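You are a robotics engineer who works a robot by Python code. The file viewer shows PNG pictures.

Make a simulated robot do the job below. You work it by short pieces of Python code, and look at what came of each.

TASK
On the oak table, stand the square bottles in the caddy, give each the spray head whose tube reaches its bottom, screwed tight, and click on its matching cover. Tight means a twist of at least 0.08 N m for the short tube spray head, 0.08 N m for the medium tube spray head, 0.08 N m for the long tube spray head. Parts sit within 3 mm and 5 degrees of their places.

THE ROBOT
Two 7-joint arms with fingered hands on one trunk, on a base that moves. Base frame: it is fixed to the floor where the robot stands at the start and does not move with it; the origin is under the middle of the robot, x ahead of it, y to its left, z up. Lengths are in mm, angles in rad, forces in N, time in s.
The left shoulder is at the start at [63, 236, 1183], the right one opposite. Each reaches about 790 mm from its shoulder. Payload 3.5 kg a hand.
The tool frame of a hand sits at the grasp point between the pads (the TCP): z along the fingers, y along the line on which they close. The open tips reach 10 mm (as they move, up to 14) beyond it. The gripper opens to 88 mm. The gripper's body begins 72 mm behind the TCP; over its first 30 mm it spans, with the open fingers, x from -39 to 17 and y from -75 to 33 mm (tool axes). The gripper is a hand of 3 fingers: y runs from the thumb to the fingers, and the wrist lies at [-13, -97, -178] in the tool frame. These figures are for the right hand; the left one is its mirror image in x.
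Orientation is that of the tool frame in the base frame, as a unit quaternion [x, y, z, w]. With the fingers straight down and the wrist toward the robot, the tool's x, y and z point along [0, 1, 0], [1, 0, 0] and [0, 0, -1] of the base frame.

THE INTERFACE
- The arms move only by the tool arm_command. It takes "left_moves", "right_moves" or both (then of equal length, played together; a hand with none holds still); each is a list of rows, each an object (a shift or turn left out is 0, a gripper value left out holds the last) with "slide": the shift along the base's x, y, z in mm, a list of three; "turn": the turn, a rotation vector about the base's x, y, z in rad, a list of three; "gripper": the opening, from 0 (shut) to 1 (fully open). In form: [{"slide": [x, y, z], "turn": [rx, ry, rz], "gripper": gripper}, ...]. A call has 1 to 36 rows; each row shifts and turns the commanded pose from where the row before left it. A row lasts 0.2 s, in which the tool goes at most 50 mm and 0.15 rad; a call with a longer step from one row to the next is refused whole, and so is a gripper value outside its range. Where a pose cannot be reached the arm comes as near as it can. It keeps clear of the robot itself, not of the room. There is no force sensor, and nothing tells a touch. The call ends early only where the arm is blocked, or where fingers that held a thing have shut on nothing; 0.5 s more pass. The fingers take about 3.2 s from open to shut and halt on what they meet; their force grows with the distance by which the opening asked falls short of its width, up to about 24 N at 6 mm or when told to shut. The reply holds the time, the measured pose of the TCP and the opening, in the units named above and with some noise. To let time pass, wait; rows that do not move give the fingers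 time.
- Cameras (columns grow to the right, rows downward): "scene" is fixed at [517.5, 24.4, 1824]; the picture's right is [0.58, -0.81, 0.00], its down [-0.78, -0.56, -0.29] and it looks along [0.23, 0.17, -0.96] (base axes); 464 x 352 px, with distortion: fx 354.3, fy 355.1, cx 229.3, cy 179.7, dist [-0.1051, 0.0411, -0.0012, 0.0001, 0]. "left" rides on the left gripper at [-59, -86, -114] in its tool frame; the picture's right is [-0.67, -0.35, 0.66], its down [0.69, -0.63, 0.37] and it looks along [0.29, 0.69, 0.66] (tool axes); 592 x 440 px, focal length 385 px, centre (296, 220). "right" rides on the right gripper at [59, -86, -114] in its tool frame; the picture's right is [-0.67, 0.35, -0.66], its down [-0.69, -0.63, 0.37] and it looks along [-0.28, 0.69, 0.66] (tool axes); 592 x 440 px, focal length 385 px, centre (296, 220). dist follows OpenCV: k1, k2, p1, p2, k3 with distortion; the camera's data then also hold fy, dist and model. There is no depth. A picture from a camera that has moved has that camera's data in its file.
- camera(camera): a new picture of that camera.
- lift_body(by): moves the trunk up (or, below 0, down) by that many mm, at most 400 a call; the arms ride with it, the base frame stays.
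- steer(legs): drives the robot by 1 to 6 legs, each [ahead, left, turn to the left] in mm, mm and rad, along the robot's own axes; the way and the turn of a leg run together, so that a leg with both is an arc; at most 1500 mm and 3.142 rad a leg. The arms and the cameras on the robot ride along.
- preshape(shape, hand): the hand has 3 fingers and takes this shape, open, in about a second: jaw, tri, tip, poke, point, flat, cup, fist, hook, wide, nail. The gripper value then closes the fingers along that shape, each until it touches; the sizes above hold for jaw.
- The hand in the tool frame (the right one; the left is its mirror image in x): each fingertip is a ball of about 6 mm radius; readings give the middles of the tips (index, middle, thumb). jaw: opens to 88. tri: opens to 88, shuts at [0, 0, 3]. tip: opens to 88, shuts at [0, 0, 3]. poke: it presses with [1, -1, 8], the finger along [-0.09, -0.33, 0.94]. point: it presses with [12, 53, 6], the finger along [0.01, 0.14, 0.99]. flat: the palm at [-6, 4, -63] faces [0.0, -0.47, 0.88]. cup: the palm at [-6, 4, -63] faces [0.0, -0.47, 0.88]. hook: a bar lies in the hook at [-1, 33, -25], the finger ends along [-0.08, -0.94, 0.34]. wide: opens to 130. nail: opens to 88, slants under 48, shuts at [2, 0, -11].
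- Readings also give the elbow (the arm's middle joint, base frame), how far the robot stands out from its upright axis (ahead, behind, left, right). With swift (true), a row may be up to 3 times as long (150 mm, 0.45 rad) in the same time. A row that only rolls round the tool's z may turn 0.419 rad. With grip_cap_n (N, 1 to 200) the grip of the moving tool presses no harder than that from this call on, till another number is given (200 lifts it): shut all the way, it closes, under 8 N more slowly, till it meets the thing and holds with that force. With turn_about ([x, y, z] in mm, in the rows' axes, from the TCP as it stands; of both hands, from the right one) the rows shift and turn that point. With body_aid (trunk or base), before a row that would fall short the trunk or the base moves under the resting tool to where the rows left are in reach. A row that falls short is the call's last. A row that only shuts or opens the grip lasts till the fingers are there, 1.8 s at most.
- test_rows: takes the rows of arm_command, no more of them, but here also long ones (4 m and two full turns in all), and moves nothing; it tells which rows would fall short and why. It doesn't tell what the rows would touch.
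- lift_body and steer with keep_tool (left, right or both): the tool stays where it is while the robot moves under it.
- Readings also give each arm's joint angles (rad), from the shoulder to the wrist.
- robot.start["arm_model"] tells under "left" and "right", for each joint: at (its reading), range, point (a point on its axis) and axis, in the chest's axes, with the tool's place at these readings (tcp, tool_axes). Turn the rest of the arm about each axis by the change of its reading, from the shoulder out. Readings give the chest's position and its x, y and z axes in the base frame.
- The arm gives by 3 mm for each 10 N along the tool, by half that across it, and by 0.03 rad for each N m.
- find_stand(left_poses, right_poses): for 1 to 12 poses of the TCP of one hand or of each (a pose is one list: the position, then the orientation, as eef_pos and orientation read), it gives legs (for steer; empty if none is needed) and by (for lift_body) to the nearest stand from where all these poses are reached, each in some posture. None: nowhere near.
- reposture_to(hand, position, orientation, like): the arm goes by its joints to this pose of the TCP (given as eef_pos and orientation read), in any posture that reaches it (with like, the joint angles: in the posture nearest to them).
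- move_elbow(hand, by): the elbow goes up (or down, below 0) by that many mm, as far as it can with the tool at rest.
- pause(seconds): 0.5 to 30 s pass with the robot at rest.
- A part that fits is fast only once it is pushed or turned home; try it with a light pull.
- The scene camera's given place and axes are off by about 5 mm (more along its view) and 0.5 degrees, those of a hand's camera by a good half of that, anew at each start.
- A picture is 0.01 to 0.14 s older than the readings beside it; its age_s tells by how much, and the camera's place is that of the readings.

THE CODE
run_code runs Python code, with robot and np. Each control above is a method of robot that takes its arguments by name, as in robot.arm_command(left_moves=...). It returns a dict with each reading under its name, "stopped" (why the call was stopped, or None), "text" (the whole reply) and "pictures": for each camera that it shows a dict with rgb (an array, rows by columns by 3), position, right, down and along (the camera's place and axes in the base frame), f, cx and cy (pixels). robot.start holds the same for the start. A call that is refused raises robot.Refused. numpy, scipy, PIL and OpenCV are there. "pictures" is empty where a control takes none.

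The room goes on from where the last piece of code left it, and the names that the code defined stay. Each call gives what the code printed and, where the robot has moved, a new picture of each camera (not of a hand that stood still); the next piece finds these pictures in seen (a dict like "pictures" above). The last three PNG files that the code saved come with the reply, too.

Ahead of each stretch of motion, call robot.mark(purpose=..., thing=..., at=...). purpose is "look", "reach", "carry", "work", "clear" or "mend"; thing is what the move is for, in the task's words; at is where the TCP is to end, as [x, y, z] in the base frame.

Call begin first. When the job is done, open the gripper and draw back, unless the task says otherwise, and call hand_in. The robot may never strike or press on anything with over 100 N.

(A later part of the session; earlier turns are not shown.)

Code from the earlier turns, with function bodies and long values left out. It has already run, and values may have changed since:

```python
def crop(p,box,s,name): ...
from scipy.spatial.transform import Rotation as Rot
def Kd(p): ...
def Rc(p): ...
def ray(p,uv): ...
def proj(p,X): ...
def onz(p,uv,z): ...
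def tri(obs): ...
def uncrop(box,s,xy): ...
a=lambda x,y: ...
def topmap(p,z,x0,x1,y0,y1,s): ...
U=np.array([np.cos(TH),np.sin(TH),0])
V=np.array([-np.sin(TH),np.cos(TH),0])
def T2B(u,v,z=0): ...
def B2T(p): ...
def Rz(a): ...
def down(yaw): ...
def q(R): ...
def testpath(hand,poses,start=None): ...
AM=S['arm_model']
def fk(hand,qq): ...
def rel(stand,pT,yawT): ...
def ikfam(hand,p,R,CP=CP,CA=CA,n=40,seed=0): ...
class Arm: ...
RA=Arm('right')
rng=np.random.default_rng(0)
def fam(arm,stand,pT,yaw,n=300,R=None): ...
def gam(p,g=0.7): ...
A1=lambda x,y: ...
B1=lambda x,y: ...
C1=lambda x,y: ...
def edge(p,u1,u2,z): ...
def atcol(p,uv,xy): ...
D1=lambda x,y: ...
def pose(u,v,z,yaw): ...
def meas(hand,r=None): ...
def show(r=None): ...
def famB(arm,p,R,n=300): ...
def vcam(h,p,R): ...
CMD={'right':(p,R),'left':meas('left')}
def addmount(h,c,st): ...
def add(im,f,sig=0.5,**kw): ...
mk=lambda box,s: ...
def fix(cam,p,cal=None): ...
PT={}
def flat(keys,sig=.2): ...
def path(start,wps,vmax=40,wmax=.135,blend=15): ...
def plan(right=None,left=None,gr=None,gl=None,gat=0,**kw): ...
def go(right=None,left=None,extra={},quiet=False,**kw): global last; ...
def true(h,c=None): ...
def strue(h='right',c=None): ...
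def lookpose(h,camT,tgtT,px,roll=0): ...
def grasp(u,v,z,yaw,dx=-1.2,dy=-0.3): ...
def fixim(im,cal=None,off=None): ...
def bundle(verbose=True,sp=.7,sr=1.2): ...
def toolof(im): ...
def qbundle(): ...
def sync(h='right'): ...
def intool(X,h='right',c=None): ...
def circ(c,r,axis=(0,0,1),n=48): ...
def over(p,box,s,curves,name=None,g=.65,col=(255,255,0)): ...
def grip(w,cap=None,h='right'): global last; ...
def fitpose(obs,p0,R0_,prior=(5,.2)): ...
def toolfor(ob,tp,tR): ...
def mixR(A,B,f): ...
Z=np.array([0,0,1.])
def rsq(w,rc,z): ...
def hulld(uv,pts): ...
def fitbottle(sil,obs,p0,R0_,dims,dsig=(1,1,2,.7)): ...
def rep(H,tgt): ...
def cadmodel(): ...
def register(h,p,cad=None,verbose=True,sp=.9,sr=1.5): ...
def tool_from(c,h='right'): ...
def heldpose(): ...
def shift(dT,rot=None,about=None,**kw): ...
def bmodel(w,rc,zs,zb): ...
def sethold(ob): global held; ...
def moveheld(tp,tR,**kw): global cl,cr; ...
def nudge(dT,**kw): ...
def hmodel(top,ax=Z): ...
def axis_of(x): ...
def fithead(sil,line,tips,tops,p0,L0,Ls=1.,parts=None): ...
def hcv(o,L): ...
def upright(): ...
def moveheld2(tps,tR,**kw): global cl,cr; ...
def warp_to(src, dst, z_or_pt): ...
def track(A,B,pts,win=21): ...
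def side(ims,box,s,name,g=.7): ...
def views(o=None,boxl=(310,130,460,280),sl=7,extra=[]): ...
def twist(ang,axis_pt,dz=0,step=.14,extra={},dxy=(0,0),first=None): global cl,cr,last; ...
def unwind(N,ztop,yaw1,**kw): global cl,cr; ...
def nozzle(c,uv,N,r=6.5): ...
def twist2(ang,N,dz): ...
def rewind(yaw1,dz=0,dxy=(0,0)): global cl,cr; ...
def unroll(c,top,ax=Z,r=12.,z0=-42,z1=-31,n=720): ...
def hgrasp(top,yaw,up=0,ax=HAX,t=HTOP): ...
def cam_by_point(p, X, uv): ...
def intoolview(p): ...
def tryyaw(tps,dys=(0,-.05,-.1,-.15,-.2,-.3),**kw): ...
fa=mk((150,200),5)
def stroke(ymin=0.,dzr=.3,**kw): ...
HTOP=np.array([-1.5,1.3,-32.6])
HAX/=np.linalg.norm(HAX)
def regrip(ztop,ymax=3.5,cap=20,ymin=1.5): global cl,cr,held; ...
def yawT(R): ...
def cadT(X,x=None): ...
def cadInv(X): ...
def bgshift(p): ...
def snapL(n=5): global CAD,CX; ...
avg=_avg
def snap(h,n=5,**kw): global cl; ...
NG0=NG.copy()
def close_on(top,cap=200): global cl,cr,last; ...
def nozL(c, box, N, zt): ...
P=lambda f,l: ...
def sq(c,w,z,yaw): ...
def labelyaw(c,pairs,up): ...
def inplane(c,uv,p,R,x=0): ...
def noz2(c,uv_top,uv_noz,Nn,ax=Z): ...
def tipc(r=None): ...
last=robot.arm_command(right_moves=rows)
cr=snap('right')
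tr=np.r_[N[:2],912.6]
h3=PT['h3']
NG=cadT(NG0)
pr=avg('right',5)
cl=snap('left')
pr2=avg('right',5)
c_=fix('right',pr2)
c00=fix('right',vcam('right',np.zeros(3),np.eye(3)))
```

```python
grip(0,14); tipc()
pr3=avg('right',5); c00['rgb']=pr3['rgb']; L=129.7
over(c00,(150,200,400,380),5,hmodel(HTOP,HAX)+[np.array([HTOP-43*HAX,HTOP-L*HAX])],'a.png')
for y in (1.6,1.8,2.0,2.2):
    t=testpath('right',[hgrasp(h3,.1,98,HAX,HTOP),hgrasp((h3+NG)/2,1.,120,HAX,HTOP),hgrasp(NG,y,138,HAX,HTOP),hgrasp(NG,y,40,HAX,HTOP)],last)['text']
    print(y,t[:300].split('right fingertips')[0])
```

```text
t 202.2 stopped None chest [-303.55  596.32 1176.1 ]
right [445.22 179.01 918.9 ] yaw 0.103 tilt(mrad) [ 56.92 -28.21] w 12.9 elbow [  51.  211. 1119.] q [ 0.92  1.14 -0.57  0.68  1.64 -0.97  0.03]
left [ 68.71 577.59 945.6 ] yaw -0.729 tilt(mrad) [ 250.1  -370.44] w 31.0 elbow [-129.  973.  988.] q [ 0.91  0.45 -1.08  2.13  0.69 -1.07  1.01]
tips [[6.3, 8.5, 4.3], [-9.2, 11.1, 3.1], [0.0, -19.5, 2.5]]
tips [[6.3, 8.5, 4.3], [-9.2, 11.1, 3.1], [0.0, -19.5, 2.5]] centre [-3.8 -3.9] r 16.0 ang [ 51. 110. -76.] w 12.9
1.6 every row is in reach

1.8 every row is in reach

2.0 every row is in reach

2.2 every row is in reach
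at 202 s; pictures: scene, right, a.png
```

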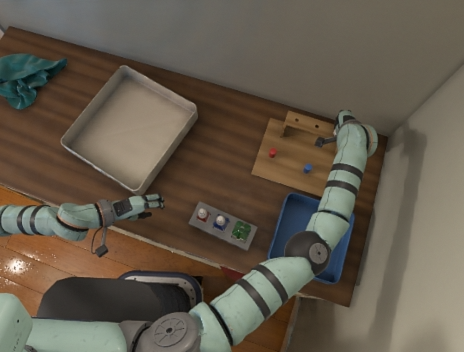

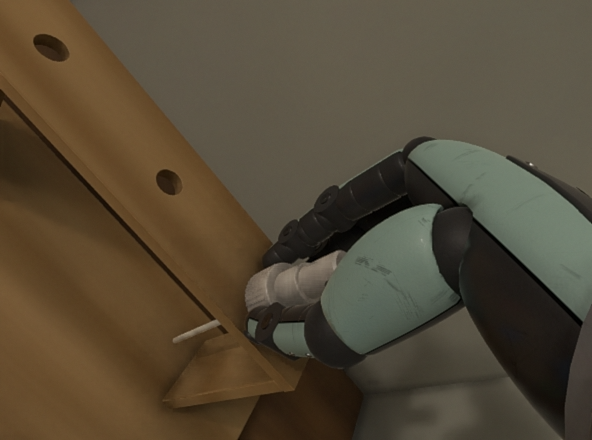

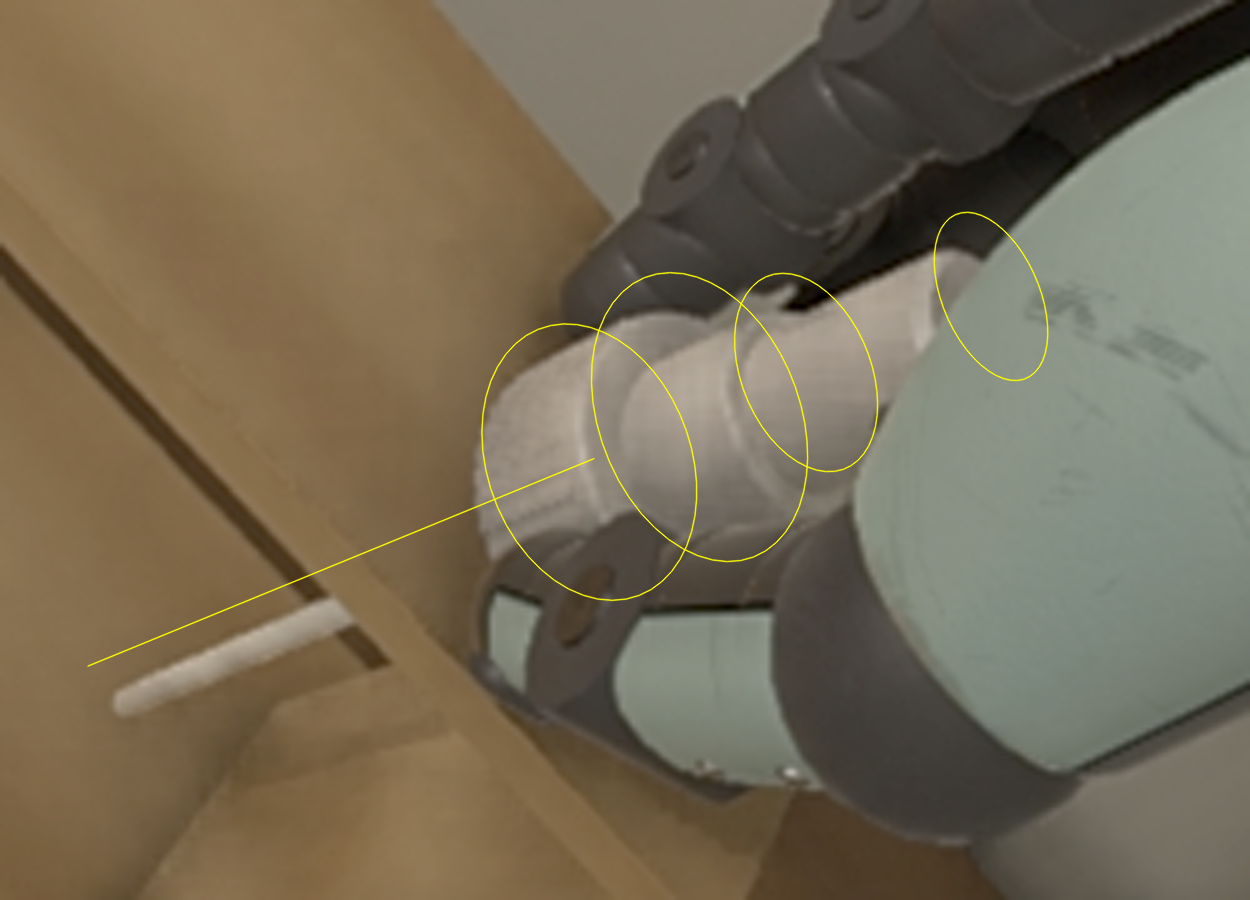

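```python
c3=fix('right',pr3); cl=snap('left')
ob=fithead([(c3,'col',P(fa,[(475,480),(485,410),(520,372),(600,330),(660,311),(483,540)])),(c3,'btn',P(fa,[(830,301),(900,266),(945,247)]))],[(c3,P(fa,[(330,612),(230,655)]))],[(c3,fa(125,702))],[],h3,L,Ls=.7)
p,R=tool_from(c3); print('in tool',R.T@(ob[0]-p),R.T@ob[1][:,2])
over(cl,(285,85,365,165),12,hcv(ob,L),'b.png')
```

```text
caddy du,dv,dyaw(mrad) [-4.9  -3.77 39.78] n 318 res 0.08 bg [[0.0, 0.0], [-5.599999904632568, 4.800000190734863]]
top [440.35 179.3  952.66] collar bottom [441.96 177.26 909.73] tip [445.21 173.17 823.36] tilt [-37.58  47.41] L 129.52757040933722 sd [1.11 0.14 1.03] [5.84 2.71] 
res [-0.5  0.5  0.1  0.1 -0.5  0.1 -0.3 -0.   0.3  0.2  0.1 -0.2 -0.2]
in tool [ -0.52  -4.16 -34.29] [ 0.02  0.02 -1.  ]
at 202 s; pictures: b.png
```

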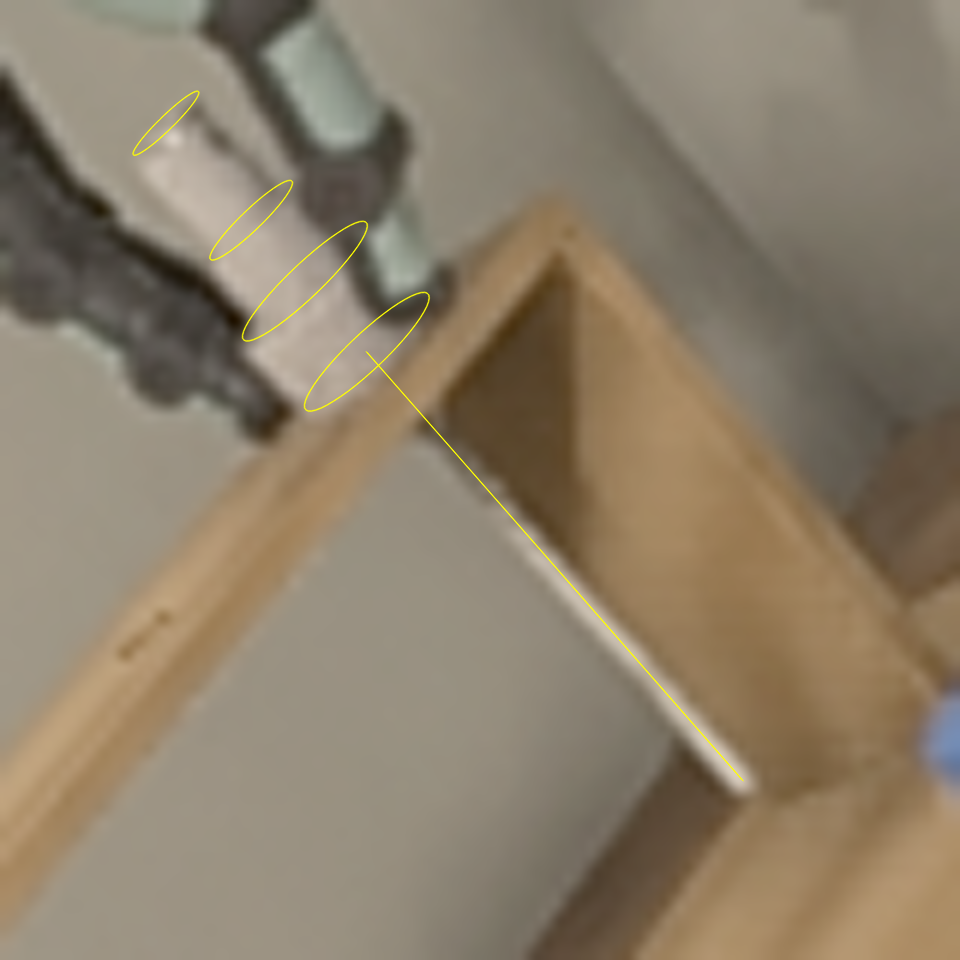

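```python
T3=np.array([-1.,-3.3,-33.3]); A3=np.array([.02,.03,-1.]);A3/=np.linalg.norm(A3)
NG=cadT(NG0); N=NG
robot.mark(purpose='carry',thing='long tube spray head',at=hgrasp(NG,2.2,36,A3,T3)[0].tolist())
CMD['right']=tool_from(c3)
go(right=[hgrasp(h3,.1,25,A3,T3),hgrasp(h3,.1,99,A3,T3)],vmax=22,blend=5); tipc()
pr4=avg('right',5); c00['rgb']=pr4['rgb']
over(c00,(150,200,400,380),5,hmodel(T3,A3)+[np.array([T3-43*A3,T3-L*A3])],'a.png'); cl=snap('left'); over(cl,(230,20,370,160),7,[],'b.png')
```

```text
t 204.0 stopped None chest [-303.25  595.92 1176.  ]
right [ 447.86  182.18 1017.9 ] yaw 0.103 tilt(mrad) [24.94 23.16] w 12.7 elbow [  63.  213. 1163.] q [ 1.09  1.21 -0.53  0.65  1.71 -1.25  0.12]
left [ 68.87 577.43 945.5 ] yaw -0.729 tilt(mrad) [ 250.1  -370.44] w 31.0 elbow [-129.  973.  988.] q [ 0.91  0.45 -1.08  2.13  0.69 -1.07  1.01]
tips [[6.3, 7.6, 3.6], [-9.2, 11.1, 3.1], [-1.1, -17.8, 1.8]]
tips [[6.3, 7.6, 3.6], [-9.2, 11.1, 3.1], [-1.1, -17.8, 1.8]] centre [-4.3 -3.1] r 15.0 ang [ 45. 109. -78.] w 12.7
caddy du,dv,dyaw(mrad) [-4.96 -3.77 39.83] n 317 res 0.08 bg [[-0.0, 0.0], [-21.700000762939453, 15.199999809265137]]
at 204 s; pictures: scene, right, a.png, b.png
```

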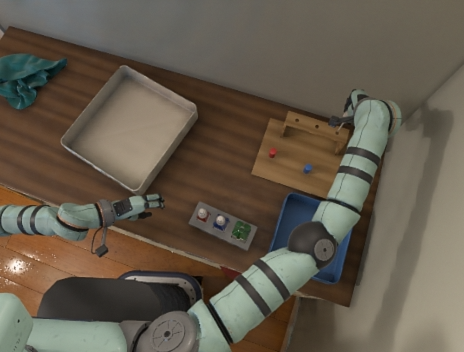

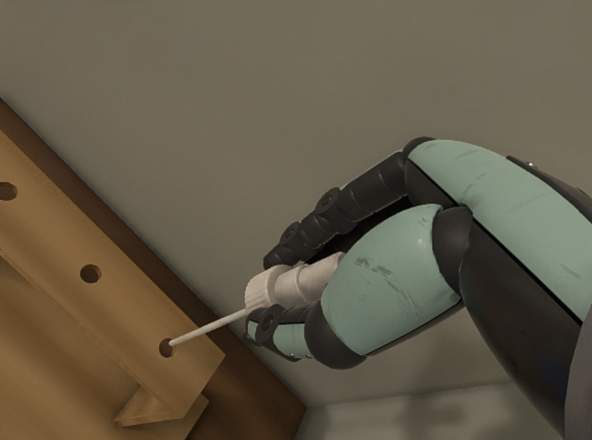

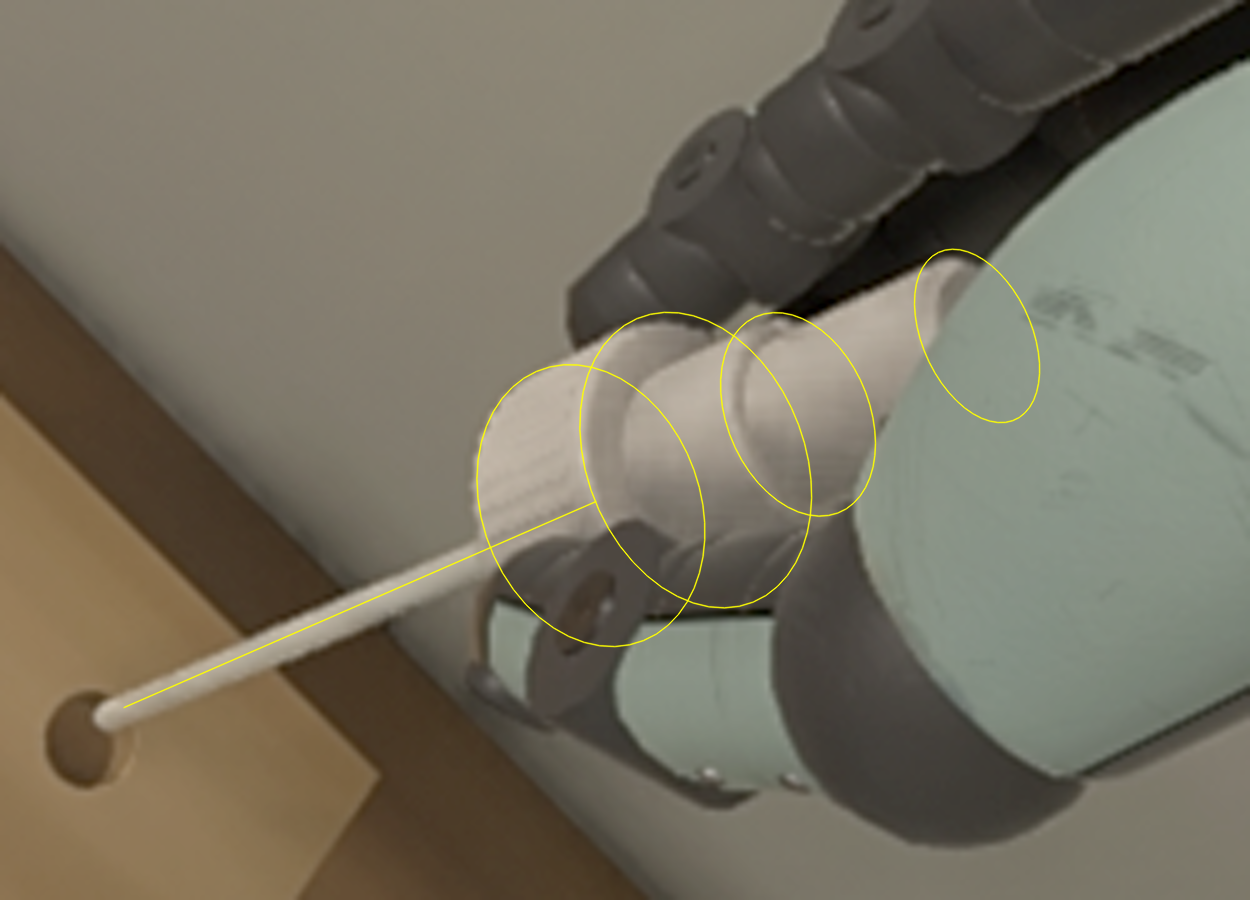

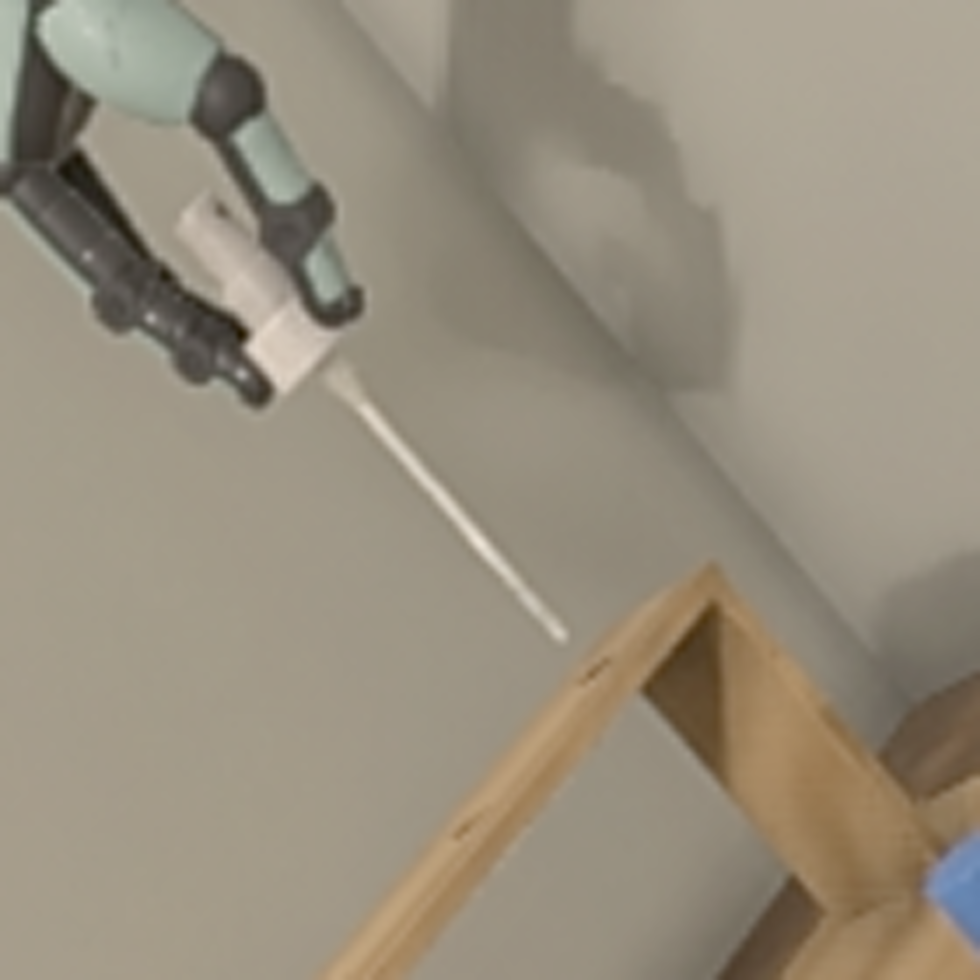

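```python
mid=(h3+NG)/2; mid[2]=1055
for y in (2.4,2.3,2.2,2.1):
    try:
        go(right=[hgrasp(mid,1.05,0,A3,T3),hgrasp(NG,y,140,A3,T3)],vmax=40,wmax=.14); print('yaw',y); break
    except RuntimeError as ex:
        print(str(ex)[:150])
        if 'stopped' in str(ex): raise
tipc(); cr=snap('right');cl=snap('left'); N=cadT(NG0)
held=(T3,Rot.align_vectors([A3],[Z])[0].as_matrix()); o=heldpose()
over(cr,(120,200,370,400),5,hcv(o,L)+[circ(N,8.5),circ(N,6)],'a.png');over(cl,(340,0,500,130),8,hcv(o,L)+[circ(N,8.5),circ(N,6)],'b.png')
```

```text
t 210.6 stopped None chest [-304.07  598.05 1174.  ]
right [  89.88  356.35 1017.8 ] yaw 2.401 tilt(mrad) [-32.63   5.55] w 12.1 elbow [  67.  566. 1211.] q [ 1.87 -0.04  1.95  2.   -0.69 -2.88 -2.46]
left [ 67.07 578.71 945.9 ] yaw -0.730 tilt(mrad) [ 250.68 -374.28] w 31.0 elbow [-123.  974.  989.] q [ 0.91  0.45 -1.08  2.13  0.69 -1.08  1.01]
tips [[6.4, 6.7, 4.0], [-9.0, 9.8, 3.7], [-0.8, -19.3, 3.1]]
yaw 2.4
tips [[6.4, 6.7, 4.0], [-9.0, 9.8, 3.7], [-0.8, -19.3, 3.1]] centre [-3.9 -4.5] r 15.2 ang [ 47. 110. -78.] w 12.1
right reg n 333 med res 0.21 off [-1.61  0.37  0.59 -0.72 -0.05 -1.19]
caddy du,dv,dyaw(mrad) [-4.89 -4.24 38.88] n 317 res 0.08 bg [[1.0, 0.0], [4.300000190734863, -1.899999976158142]]
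at 211 s; pictures: scene, right, a.png, b.png
```

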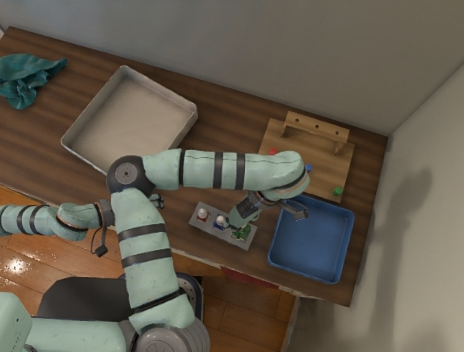

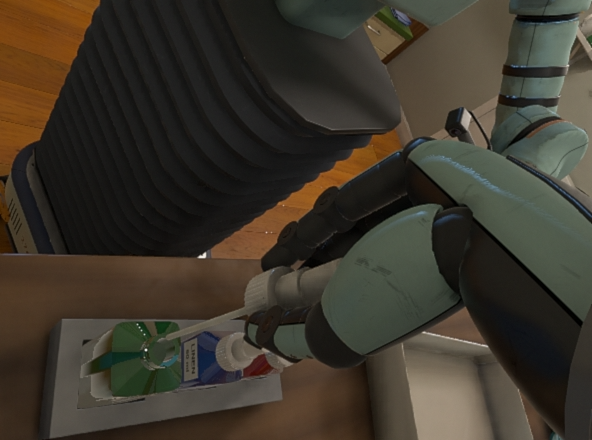

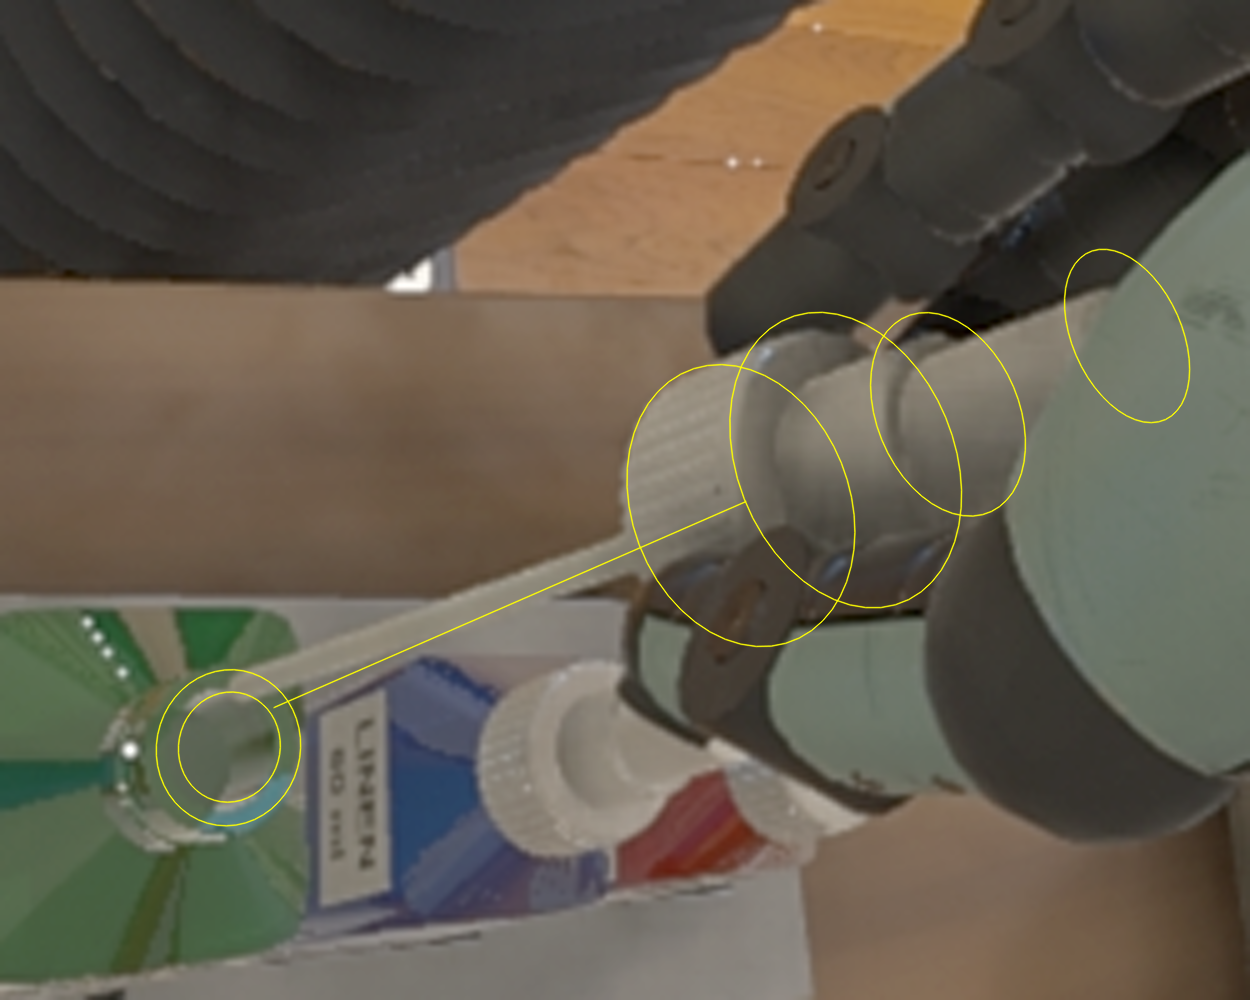

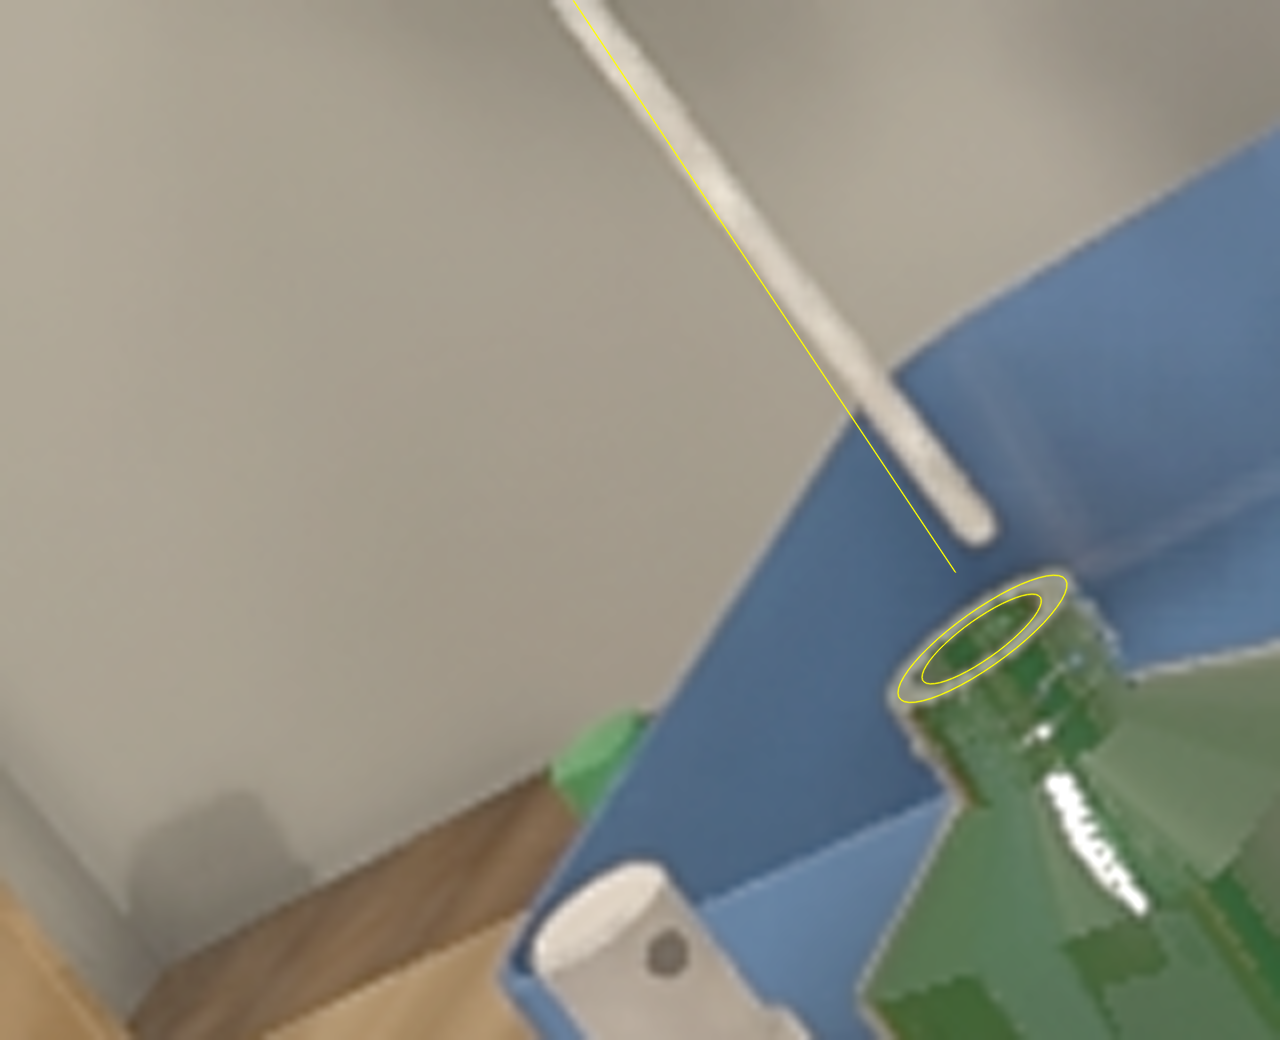

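```python
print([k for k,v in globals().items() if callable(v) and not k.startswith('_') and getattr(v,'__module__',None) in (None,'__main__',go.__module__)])
print(last['text'])
f7=mk((120,200),5);f8=mk((340,0),8)
ob=fithead([(cr,'col',P(f7,[(621,490),(635,425),(670,385),(740,350),(815,331),(630,540)])),(cr,'btn',P(f7,[(980,333),(1050,303),(1100,285)]))],[(cr,P(f7,[(600,564),(450,619),(330,662)])),(cl,P(f8,[(580,5),(720,192),(873,393)]))],[(cl,f8(982,536))],[],o[0],L,Ls=.7)
sethold(ob); print(held[0],held[1][:,2]); rep(L,N)
Rup=upright()@held[1].T
def hp(top,dy): R=Rz(dy)@Rup; return top-R@held[0],R
for dy in (0,-.1,-.2,-.4):
    print(dy,testpath('right',[hp(N+136*Z,dy),hp(N+36*Z,dy)]+[hp(N+35*Z,dy-.2*k) for k in range(1,10)],last)['text'].split('right fingertips')[0])
```

```text
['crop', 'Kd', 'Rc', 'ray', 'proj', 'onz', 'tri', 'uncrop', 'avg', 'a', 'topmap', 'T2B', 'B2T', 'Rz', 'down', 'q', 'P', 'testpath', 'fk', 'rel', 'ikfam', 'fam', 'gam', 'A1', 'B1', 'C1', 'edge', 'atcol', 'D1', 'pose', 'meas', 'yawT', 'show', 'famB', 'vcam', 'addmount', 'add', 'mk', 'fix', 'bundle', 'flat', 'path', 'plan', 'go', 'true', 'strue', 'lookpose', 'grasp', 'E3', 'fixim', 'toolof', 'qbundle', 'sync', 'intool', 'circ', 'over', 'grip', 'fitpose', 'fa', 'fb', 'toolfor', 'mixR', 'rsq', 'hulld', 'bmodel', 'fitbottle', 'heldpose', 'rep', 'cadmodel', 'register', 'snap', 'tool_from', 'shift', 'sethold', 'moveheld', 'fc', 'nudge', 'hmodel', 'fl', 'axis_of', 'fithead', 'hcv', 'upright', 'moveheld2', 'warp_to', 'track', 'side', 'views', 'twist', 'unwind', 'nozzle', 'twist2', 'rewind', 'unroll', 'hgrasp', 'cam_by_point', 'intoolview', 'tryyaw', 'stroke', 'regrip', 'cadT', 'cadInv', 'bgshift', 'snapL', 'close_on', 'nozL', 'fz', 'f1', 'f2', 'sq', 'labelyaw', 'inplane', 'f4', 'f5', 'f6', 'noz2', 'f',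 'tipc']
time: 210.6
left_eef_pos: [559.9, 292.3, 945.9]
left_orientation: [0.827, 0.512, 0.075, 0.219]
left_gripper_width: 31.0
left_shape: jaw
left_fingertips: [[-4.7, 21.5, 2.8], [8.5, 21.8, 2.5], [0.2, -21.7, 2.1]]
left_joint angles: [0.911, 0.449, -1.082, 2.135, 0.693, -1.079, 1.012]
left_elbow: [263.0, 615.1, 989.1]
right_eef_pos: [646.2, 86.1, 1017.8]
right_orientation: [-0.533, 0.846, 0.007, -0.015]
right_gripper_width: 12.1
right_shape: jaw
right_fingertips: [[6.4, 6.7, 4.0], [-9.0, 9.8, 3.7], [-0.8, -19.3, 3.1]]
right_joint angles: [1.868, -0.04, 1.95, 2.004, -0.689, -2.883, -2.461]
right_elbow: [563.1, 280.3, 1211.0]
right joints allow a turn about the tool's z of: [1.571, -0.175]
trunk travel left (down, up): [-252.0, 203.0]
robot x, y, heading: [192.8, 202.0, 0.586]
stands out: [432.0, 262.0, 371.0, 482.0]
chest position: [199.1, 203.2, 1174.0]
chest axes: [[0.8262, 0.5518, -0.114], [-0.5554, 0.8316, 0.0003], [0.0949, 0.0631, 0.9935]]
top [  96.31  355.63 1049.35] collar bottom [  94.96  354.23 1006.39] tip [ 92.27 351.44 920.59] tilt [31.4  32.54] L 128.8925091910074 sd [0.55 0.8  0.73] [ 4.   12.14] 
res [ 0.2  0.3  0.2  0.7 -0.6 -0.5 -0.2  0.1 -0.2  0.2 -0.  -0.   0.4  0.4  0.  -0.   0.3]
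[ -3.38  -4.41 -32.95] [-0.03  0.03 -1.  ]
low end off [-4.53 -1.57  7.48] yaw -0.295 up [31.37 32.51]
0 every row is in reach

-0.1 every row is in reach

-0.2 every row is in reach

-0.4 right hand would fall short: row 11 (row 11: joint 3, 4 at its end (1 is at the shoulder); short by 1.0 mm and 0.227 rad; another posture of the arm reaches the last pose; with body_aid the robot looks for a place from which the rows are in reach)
at 211 s; pictures: scene
```

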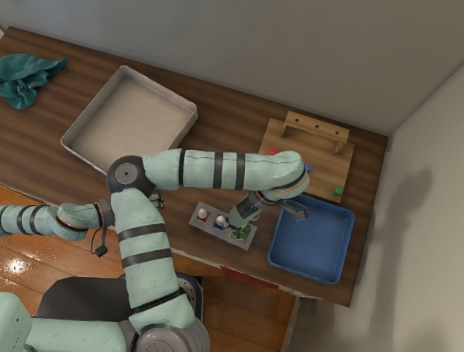

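```python
arms={k:v for k,v in globals().items() if hasattr(v,'ik') and hasattr(v,'rg') and not isinstance(v,type)}; print(list(arms))
AR_=[v for k,v in arms.items() if np.allclose(v.rg,AM['right']['range']) and ('R' in k or 'r' in k)][0]
CPn=np.array(last['chest position']);CAn=np.array(last['chest axes']).T
def famAll(p,R,n=600,arm=None):
    arm=arm or AR_
    Q=rng.uniform(arm.rg[:,0],arm.rg[:,1],(n,7)); Q,E=arm.ik(p,R,Q,CP=CPn,CA=CAn); return Q,np.array([B2T(e) for e in E])
for dy in (1.2,.6,0,-.4,-.8,-1.2,-1.6,-1.9):
    Q,E=famAll(*hp(N+36*Z,dy)); m=(Q[:,5]<0)&(Q[:,0]>-.3) if len(Q) else []
    print('yaw %.1f'%(2.4+dy),len(Q))
    if len(Q):
        Q=Q[m];E=E[m]; i=np.argsort(Q[:,2]); lastq=-9
        for j in i:
            if Q[j,2]-lastq>.55: print('    ',Q[j].round(2),E[j].round()); lastq=Q[j,2]
```

```text
['robot', 'RA', 'LA']
Traceback (most recent call last):
  File "code113", line 2, in <module>
    AR_=[v for k,v in arms.items() if np.allclose(v.rg,AM['right']['range']) and ('R' in k or 'r' in k)][0]
                                      ~~~~~~~~~~~^^^^^^^^^^^^^^^^^^^^^^^^^^^
TypeError: unsupported operand type(s) for -: 'function' and 'float'
at 211 s; pictures: none, as the robot has not moved
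```

```python
AR_=RA
CPn=np.array(last['chest position']);CAn=np.array(last['chest axes']).T
def famAll(p,R,n=600,arm=None):
    arm=arm or AR_
    Q=rng.uniform(arm.rg[:,0],arm.rg[:,1],(n,7)); Q,E=arm.ik(p,R,Q,CP=CPn,CA=CAn); return Q,np.array([B2T(e) for e in E])
for dy in (1.2,.6,0,-.4,-.8,-1.2,-1.6,-1.9):
    Q,E=famAll(*hp(N+36*Z,dy)); m=(Q[:,5]<0)&(Q[:,0]>-.3)&(Q[:,1]<2.0) if len(Q) else []
    print('yaw %.1f'%(2.4+dy),len(Q))
    if len(Q):
        Q=Q[m];E=E[m]; i=np.argsort(Q[:,2]); lastq=-9
        for j in i:
            if Q[j,2]-lastq>.55: print('    ',Q[j].round(2),E[j].round()); lastq=Q[j,2]
```

```text
yaw 3.6 211
     [ 2.08  1.21 -2.57  1.95  2.68 -1.48 -2.39] [  65.  263. 1315.]
     [ 1.67  1.42 -1.97  1.97  2.61 -1.85 -2.05] [  49.  202. 1251.]
     [ 1.18  1.44 -1.34  1.97  2.68 -2.2  -1.77] [  34.  174. 1191.]
     [ 1.67 -0.4   1.97  1.97 -1.34 -1.96  2.34] [   2.  622. 1122.]
     [ 2.08 -0.08  2.57  1.95 -1.96 -1.38  2.39] [  39.  591. 1253.]
yaw 3.0 315
     [ 2.02  1.38 -2.51  1.89  2.86 -1.42 -2.12] [  42.  215. 1298.]
     [ 1.61  1.54 -1.94  1.9   2.75 -1.64 -1.85] [  24.  174. 1249.]
     [ 1.15  1.55 -1.36  1.91  2.73 -1.84 -1.65] [  11.  154. 1205.]
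     [ 0.7   1.45 -0.78  1.89  2.76 -2.12 -1.39] [  -3.  143. 1148.]
     [ 1.43 -0.28  1.72  1.91 -0.49 -2.86 -2.93] [  28.  579. 1075.]
     [ 1.9  -0.05  2.34  1.89 -1.46 -1.91  2.85] [  62.  571. 1209.]
yaw 2.4 320
     [ 1.88  1.64 -2.34  1.94  2.85 -1.23 -1.78] [  -4.  159. 1275.]
     [ 1.38  1.71 -1.74  1.96  2.76 -1.34 -1.61] [ -19.  139. 1242.]
     [ 0.89  1.69 -1.16  1.95  2.72 -1.45 -1.49] [ -29.  127. 1214.]
     [ 0.45  1.58 -0.6   1.93  2.67 -1.63 -1.3 ] [ -42.  117. 1170.]
     [ 0.19  1.15 -0.02  1.92  2.68 -2.24 -0.78] [ -65.  135. 1047.]
     [ 1.6  -0.1   1.99  1.95 -0.38 -2.86 -2.47] [  65.  556. 1124.]
yaw 2.0 349
     [ 2.06  1.74 -2.57  2.02  2.82 -0.95 -1.66] [ -34.  141. 1280.]
     [ 1.58  1.81 -2.01  2.04  2.73 -1.02 -1.52] [ -45.  128. 1258.]
     [ 1.08  1.82 -1.46  2.04  2.71 -1.06 -1.45] [ -52.  121. 1244.]
     [ 0.53  1.79 -0.85  2.03  2.68 -1.13 -1.36] [ -59.  113. 1226.]
     [ 0.09  1.62 -0.27  2.    2.56 -1.31 -1.15] [ -76.  101. 1176.]
     [ 0.09  0.86  0.28  2.    2.56 -2.37 -0.36] [-102.  163.  980.]
     [ 1.65 -0.03  2.09  2.04 -0.23 -2.86 -2.18] [  77.  543. 1143.]
yaw 1.6 377
     [ 2.08  1.92 -2.57  2.13  2.57 -0.7  -1.31] [ -76.  116. 1264.]
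     [ 1.55  1.92 -2.02  2.16  2.58 -0.7  -1.3 ] [ -77.  115. 1262.]
     [ 0.94  1.92 -1.39  2.16  2.62 -0.7  -1.29] [ -78.  114. 1260.]
     [ 0.28  1.92 -0.7   2.14  2.65 -0.71 -1.29] [ -79.  113. 1258.]
     [-0.25  1.87 -0.13  2.11  2.6  -0.75 -1.21] [ -85.  108. 1246.]
     [ 0.01  0.73  0.42  2.13  2.3  -2.24 -0.16] [-134.  178.  952.]
     [ 1.67  0.01  2.14  2.15 -0.03 -2.86 -1.9 ] [  82.  537. 1150.]
yaw 1.2 376
     [-0.28  1.09  0.33  2.25  1.89 -1.39 -0.17] [-169.  103. 1045.]
     [ 1.66 -0.02  2.17  2.29  0.22 -2.86 -1.58] [  77.  543. 1144.]
yaw 0.8 425
     [-0.28  0.89  0.37  2.39  1.57 -1.51  0.32] [-192.  128.  999.]
     [ 1.58 -0.15  2.12  2.43  0.55 -2.86 -1.15] [  54.  566. 1113.]
yaw 0.5 223
     [-0.28  0.88  0.32  2.48  1.33 -1.57  0.72] [-195.  131.  994.]
     [ 1.87 -0.02  2.43  2.51  0.01 -2.11 -1.72] [  69.  562. 1201.]
at 211 s; pictures: none, as the robot has not moved
```

```python
L=129.2
tryyaw([N+(L+4)*Z],dys=(0,.05,-.05),vmax=10); show(); tipc(); N=cadT(NG0); rep(L,N); o=heldpose()
over(cr,(120,200,370,400),5,hcv(o,L)+[circ(N,8.5),circ(N,6)],'a.png');over(cl,(340,0,500,130),8,hcv(o,L)+[circ(N,8.5),circ(N,6)],'b.png')
```

```text
right reg n 329 med res 0.17 off [ 0.59  0.53  0.65 -0.51  1.83 -1.96]
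caddy du,dv,dyaw(mrad) [-4.93 -3.98 39.15] n 318 res 0.08 bg [[0.8999999761581421, 0.10000000149011612], [0.5, 0.20000000298023224]]
dy 0
t 211.1 stopped None chest [-303.99  597.61 1174.  ]
right [  91.37  355.06 1013.3 ] yaw 2.399 tilt(mrad) [-5.1  33.84] w 12.3 elbow [  69.  561. 1211.] q [ 1.86 -0.02  1.96  2.01 -0.67 -2.88 -2.49]
left [ 67.17 578.37 945.8 ] yaw -0.730 tilt(mrad) [ 248.44 -373.12] w 31.0 elbow [-123.  974.  989.] q [ 0.91  0.45 -1.08  2.13  0.69 -1.08  1.01]
tips [[6.4, 6.7, 4.0], [-9.0, 9.8, 3.7], [0.2, -18.8, 2.1]]
tips [[6.4, 6.7, 4.0], [-9.0, 9.8, 3.7], [0.2, -18.8, 2.1]] centre [-3.8 -4.3] r 15.0 ang [ 47. 110. -74.] w 12.3
low end off [-0.23 -0.83  3.89] yaw -0.294 up [1.87 3.6 ]
at 211 s; pictures: scene, right, a.png, b.png
```

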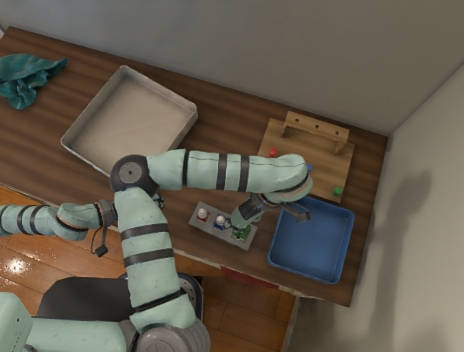

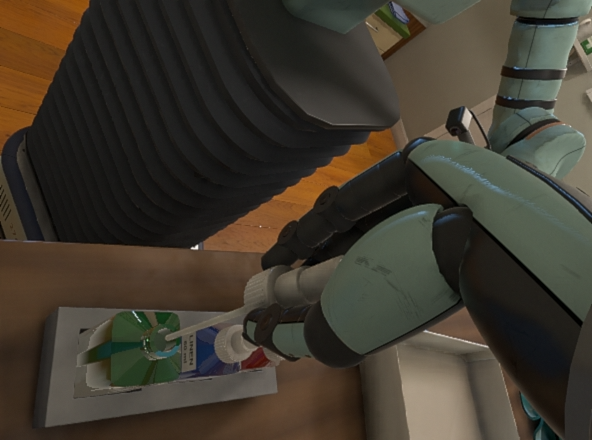

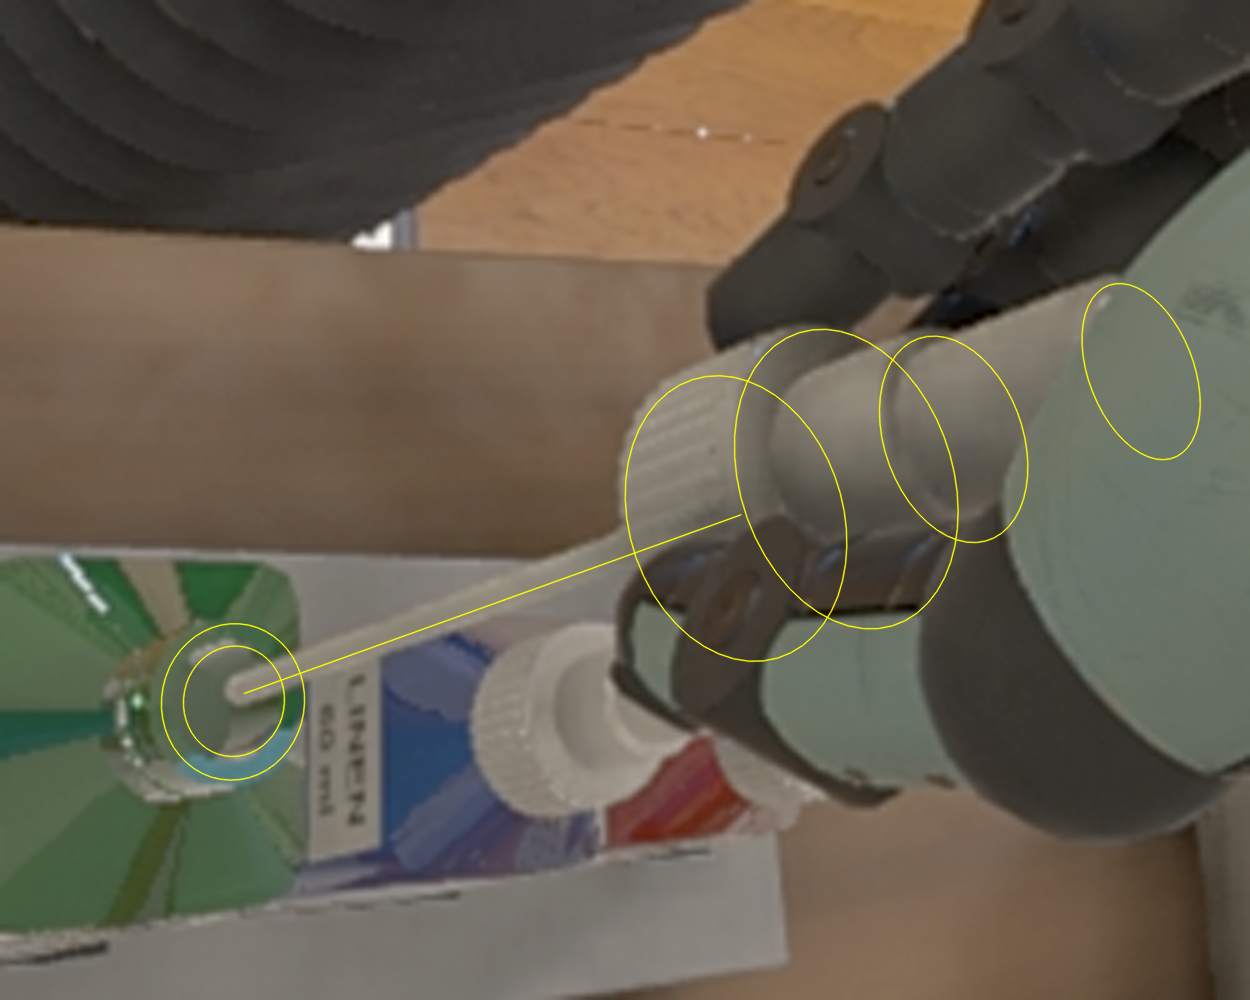

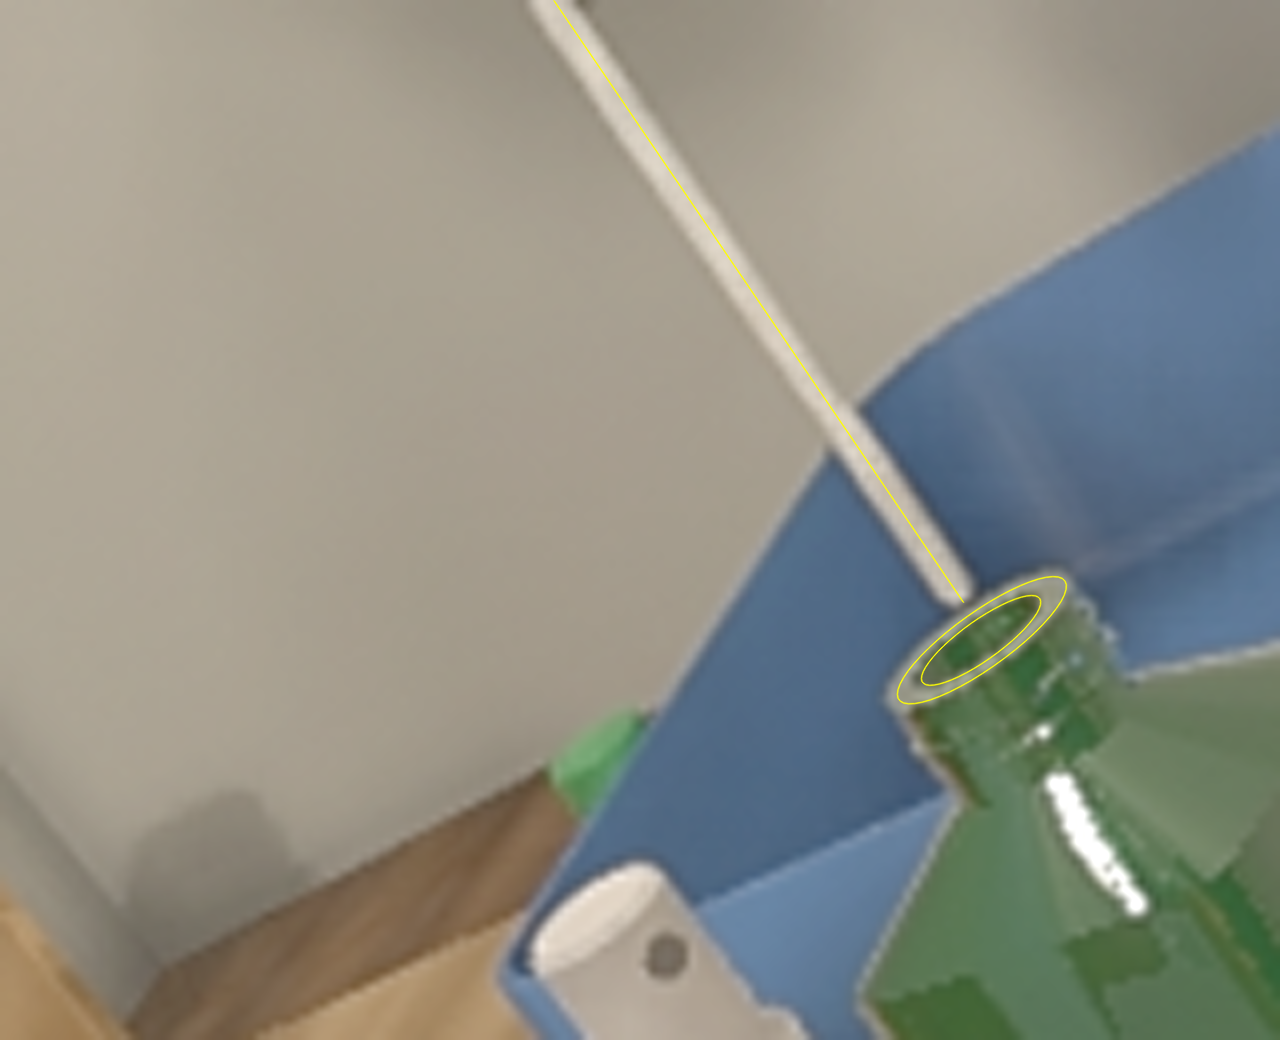

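```python
held=(held[0]+np.array([.5,.3,0]),held[1])
tryyaw([N+(43+13)*Z],dys=(.35,.25,.15,0),vmax=16); show(); tipc(); N=cadT(NG0); rep(43,N); o=heldpose()
over(cr,(150,220,370,400),6,hcv(o,L)+[circ(N,8.5)],'a.png');over(cl,(390,0,500,110),10,hcv(o,L)+[circ(N,8.5)],'b.png')
```

```text
right reg n 199 med res 0.25 off [ 0.05  1.07 -0.13 -0.88 -0.32 -1.1 ]
caddy du,dv,dyaw(mrad) [-4.86 -4.35 38.9 ] n 317 res 0.09 bg [[0.699999988079071, -0.0], [-64.5, 43.0]]
dy 0.35
t 212.7 stopped None chest [-304.63  598.95 1175.4 ]
right [ 91.99 354.35 936.1 ] yaw 2.749 tilt(mrad) [-20.61  38.92] w 12.4 elbow [  53.  573. 1146.] q [ 1.69 -0.14  2.01  1.93 -0.87 -2.52 -3.02]
left [ 67.29 578.75 945.7 ] yaw -0.732 tilt(mrad) [ 247.65 -371.24] w 31.0 elbow [-126.  977.  990.] q [ 0.91  0.45 -1.08  2.13  0.69 -1.07  1.01]
tips [[3.9, 7.6, 3.6], [-9.1, 10.2, 3.0], [2.2, -20.3, 3.5]]
tips [[3.9, 7.6, 3.6], [-9.1, 10.2, 3.0], [2.2, -20.3, 3.5]] centre [-5.5 -5.8] r 16.4 ang [ 55. 103. -62.] w 12.4
low end off [-0.55  0.09 13.12] yaw 0.055 up [ 3.   -0.18]
at 213 s; pictures: scene, right, a.png, b.png
```

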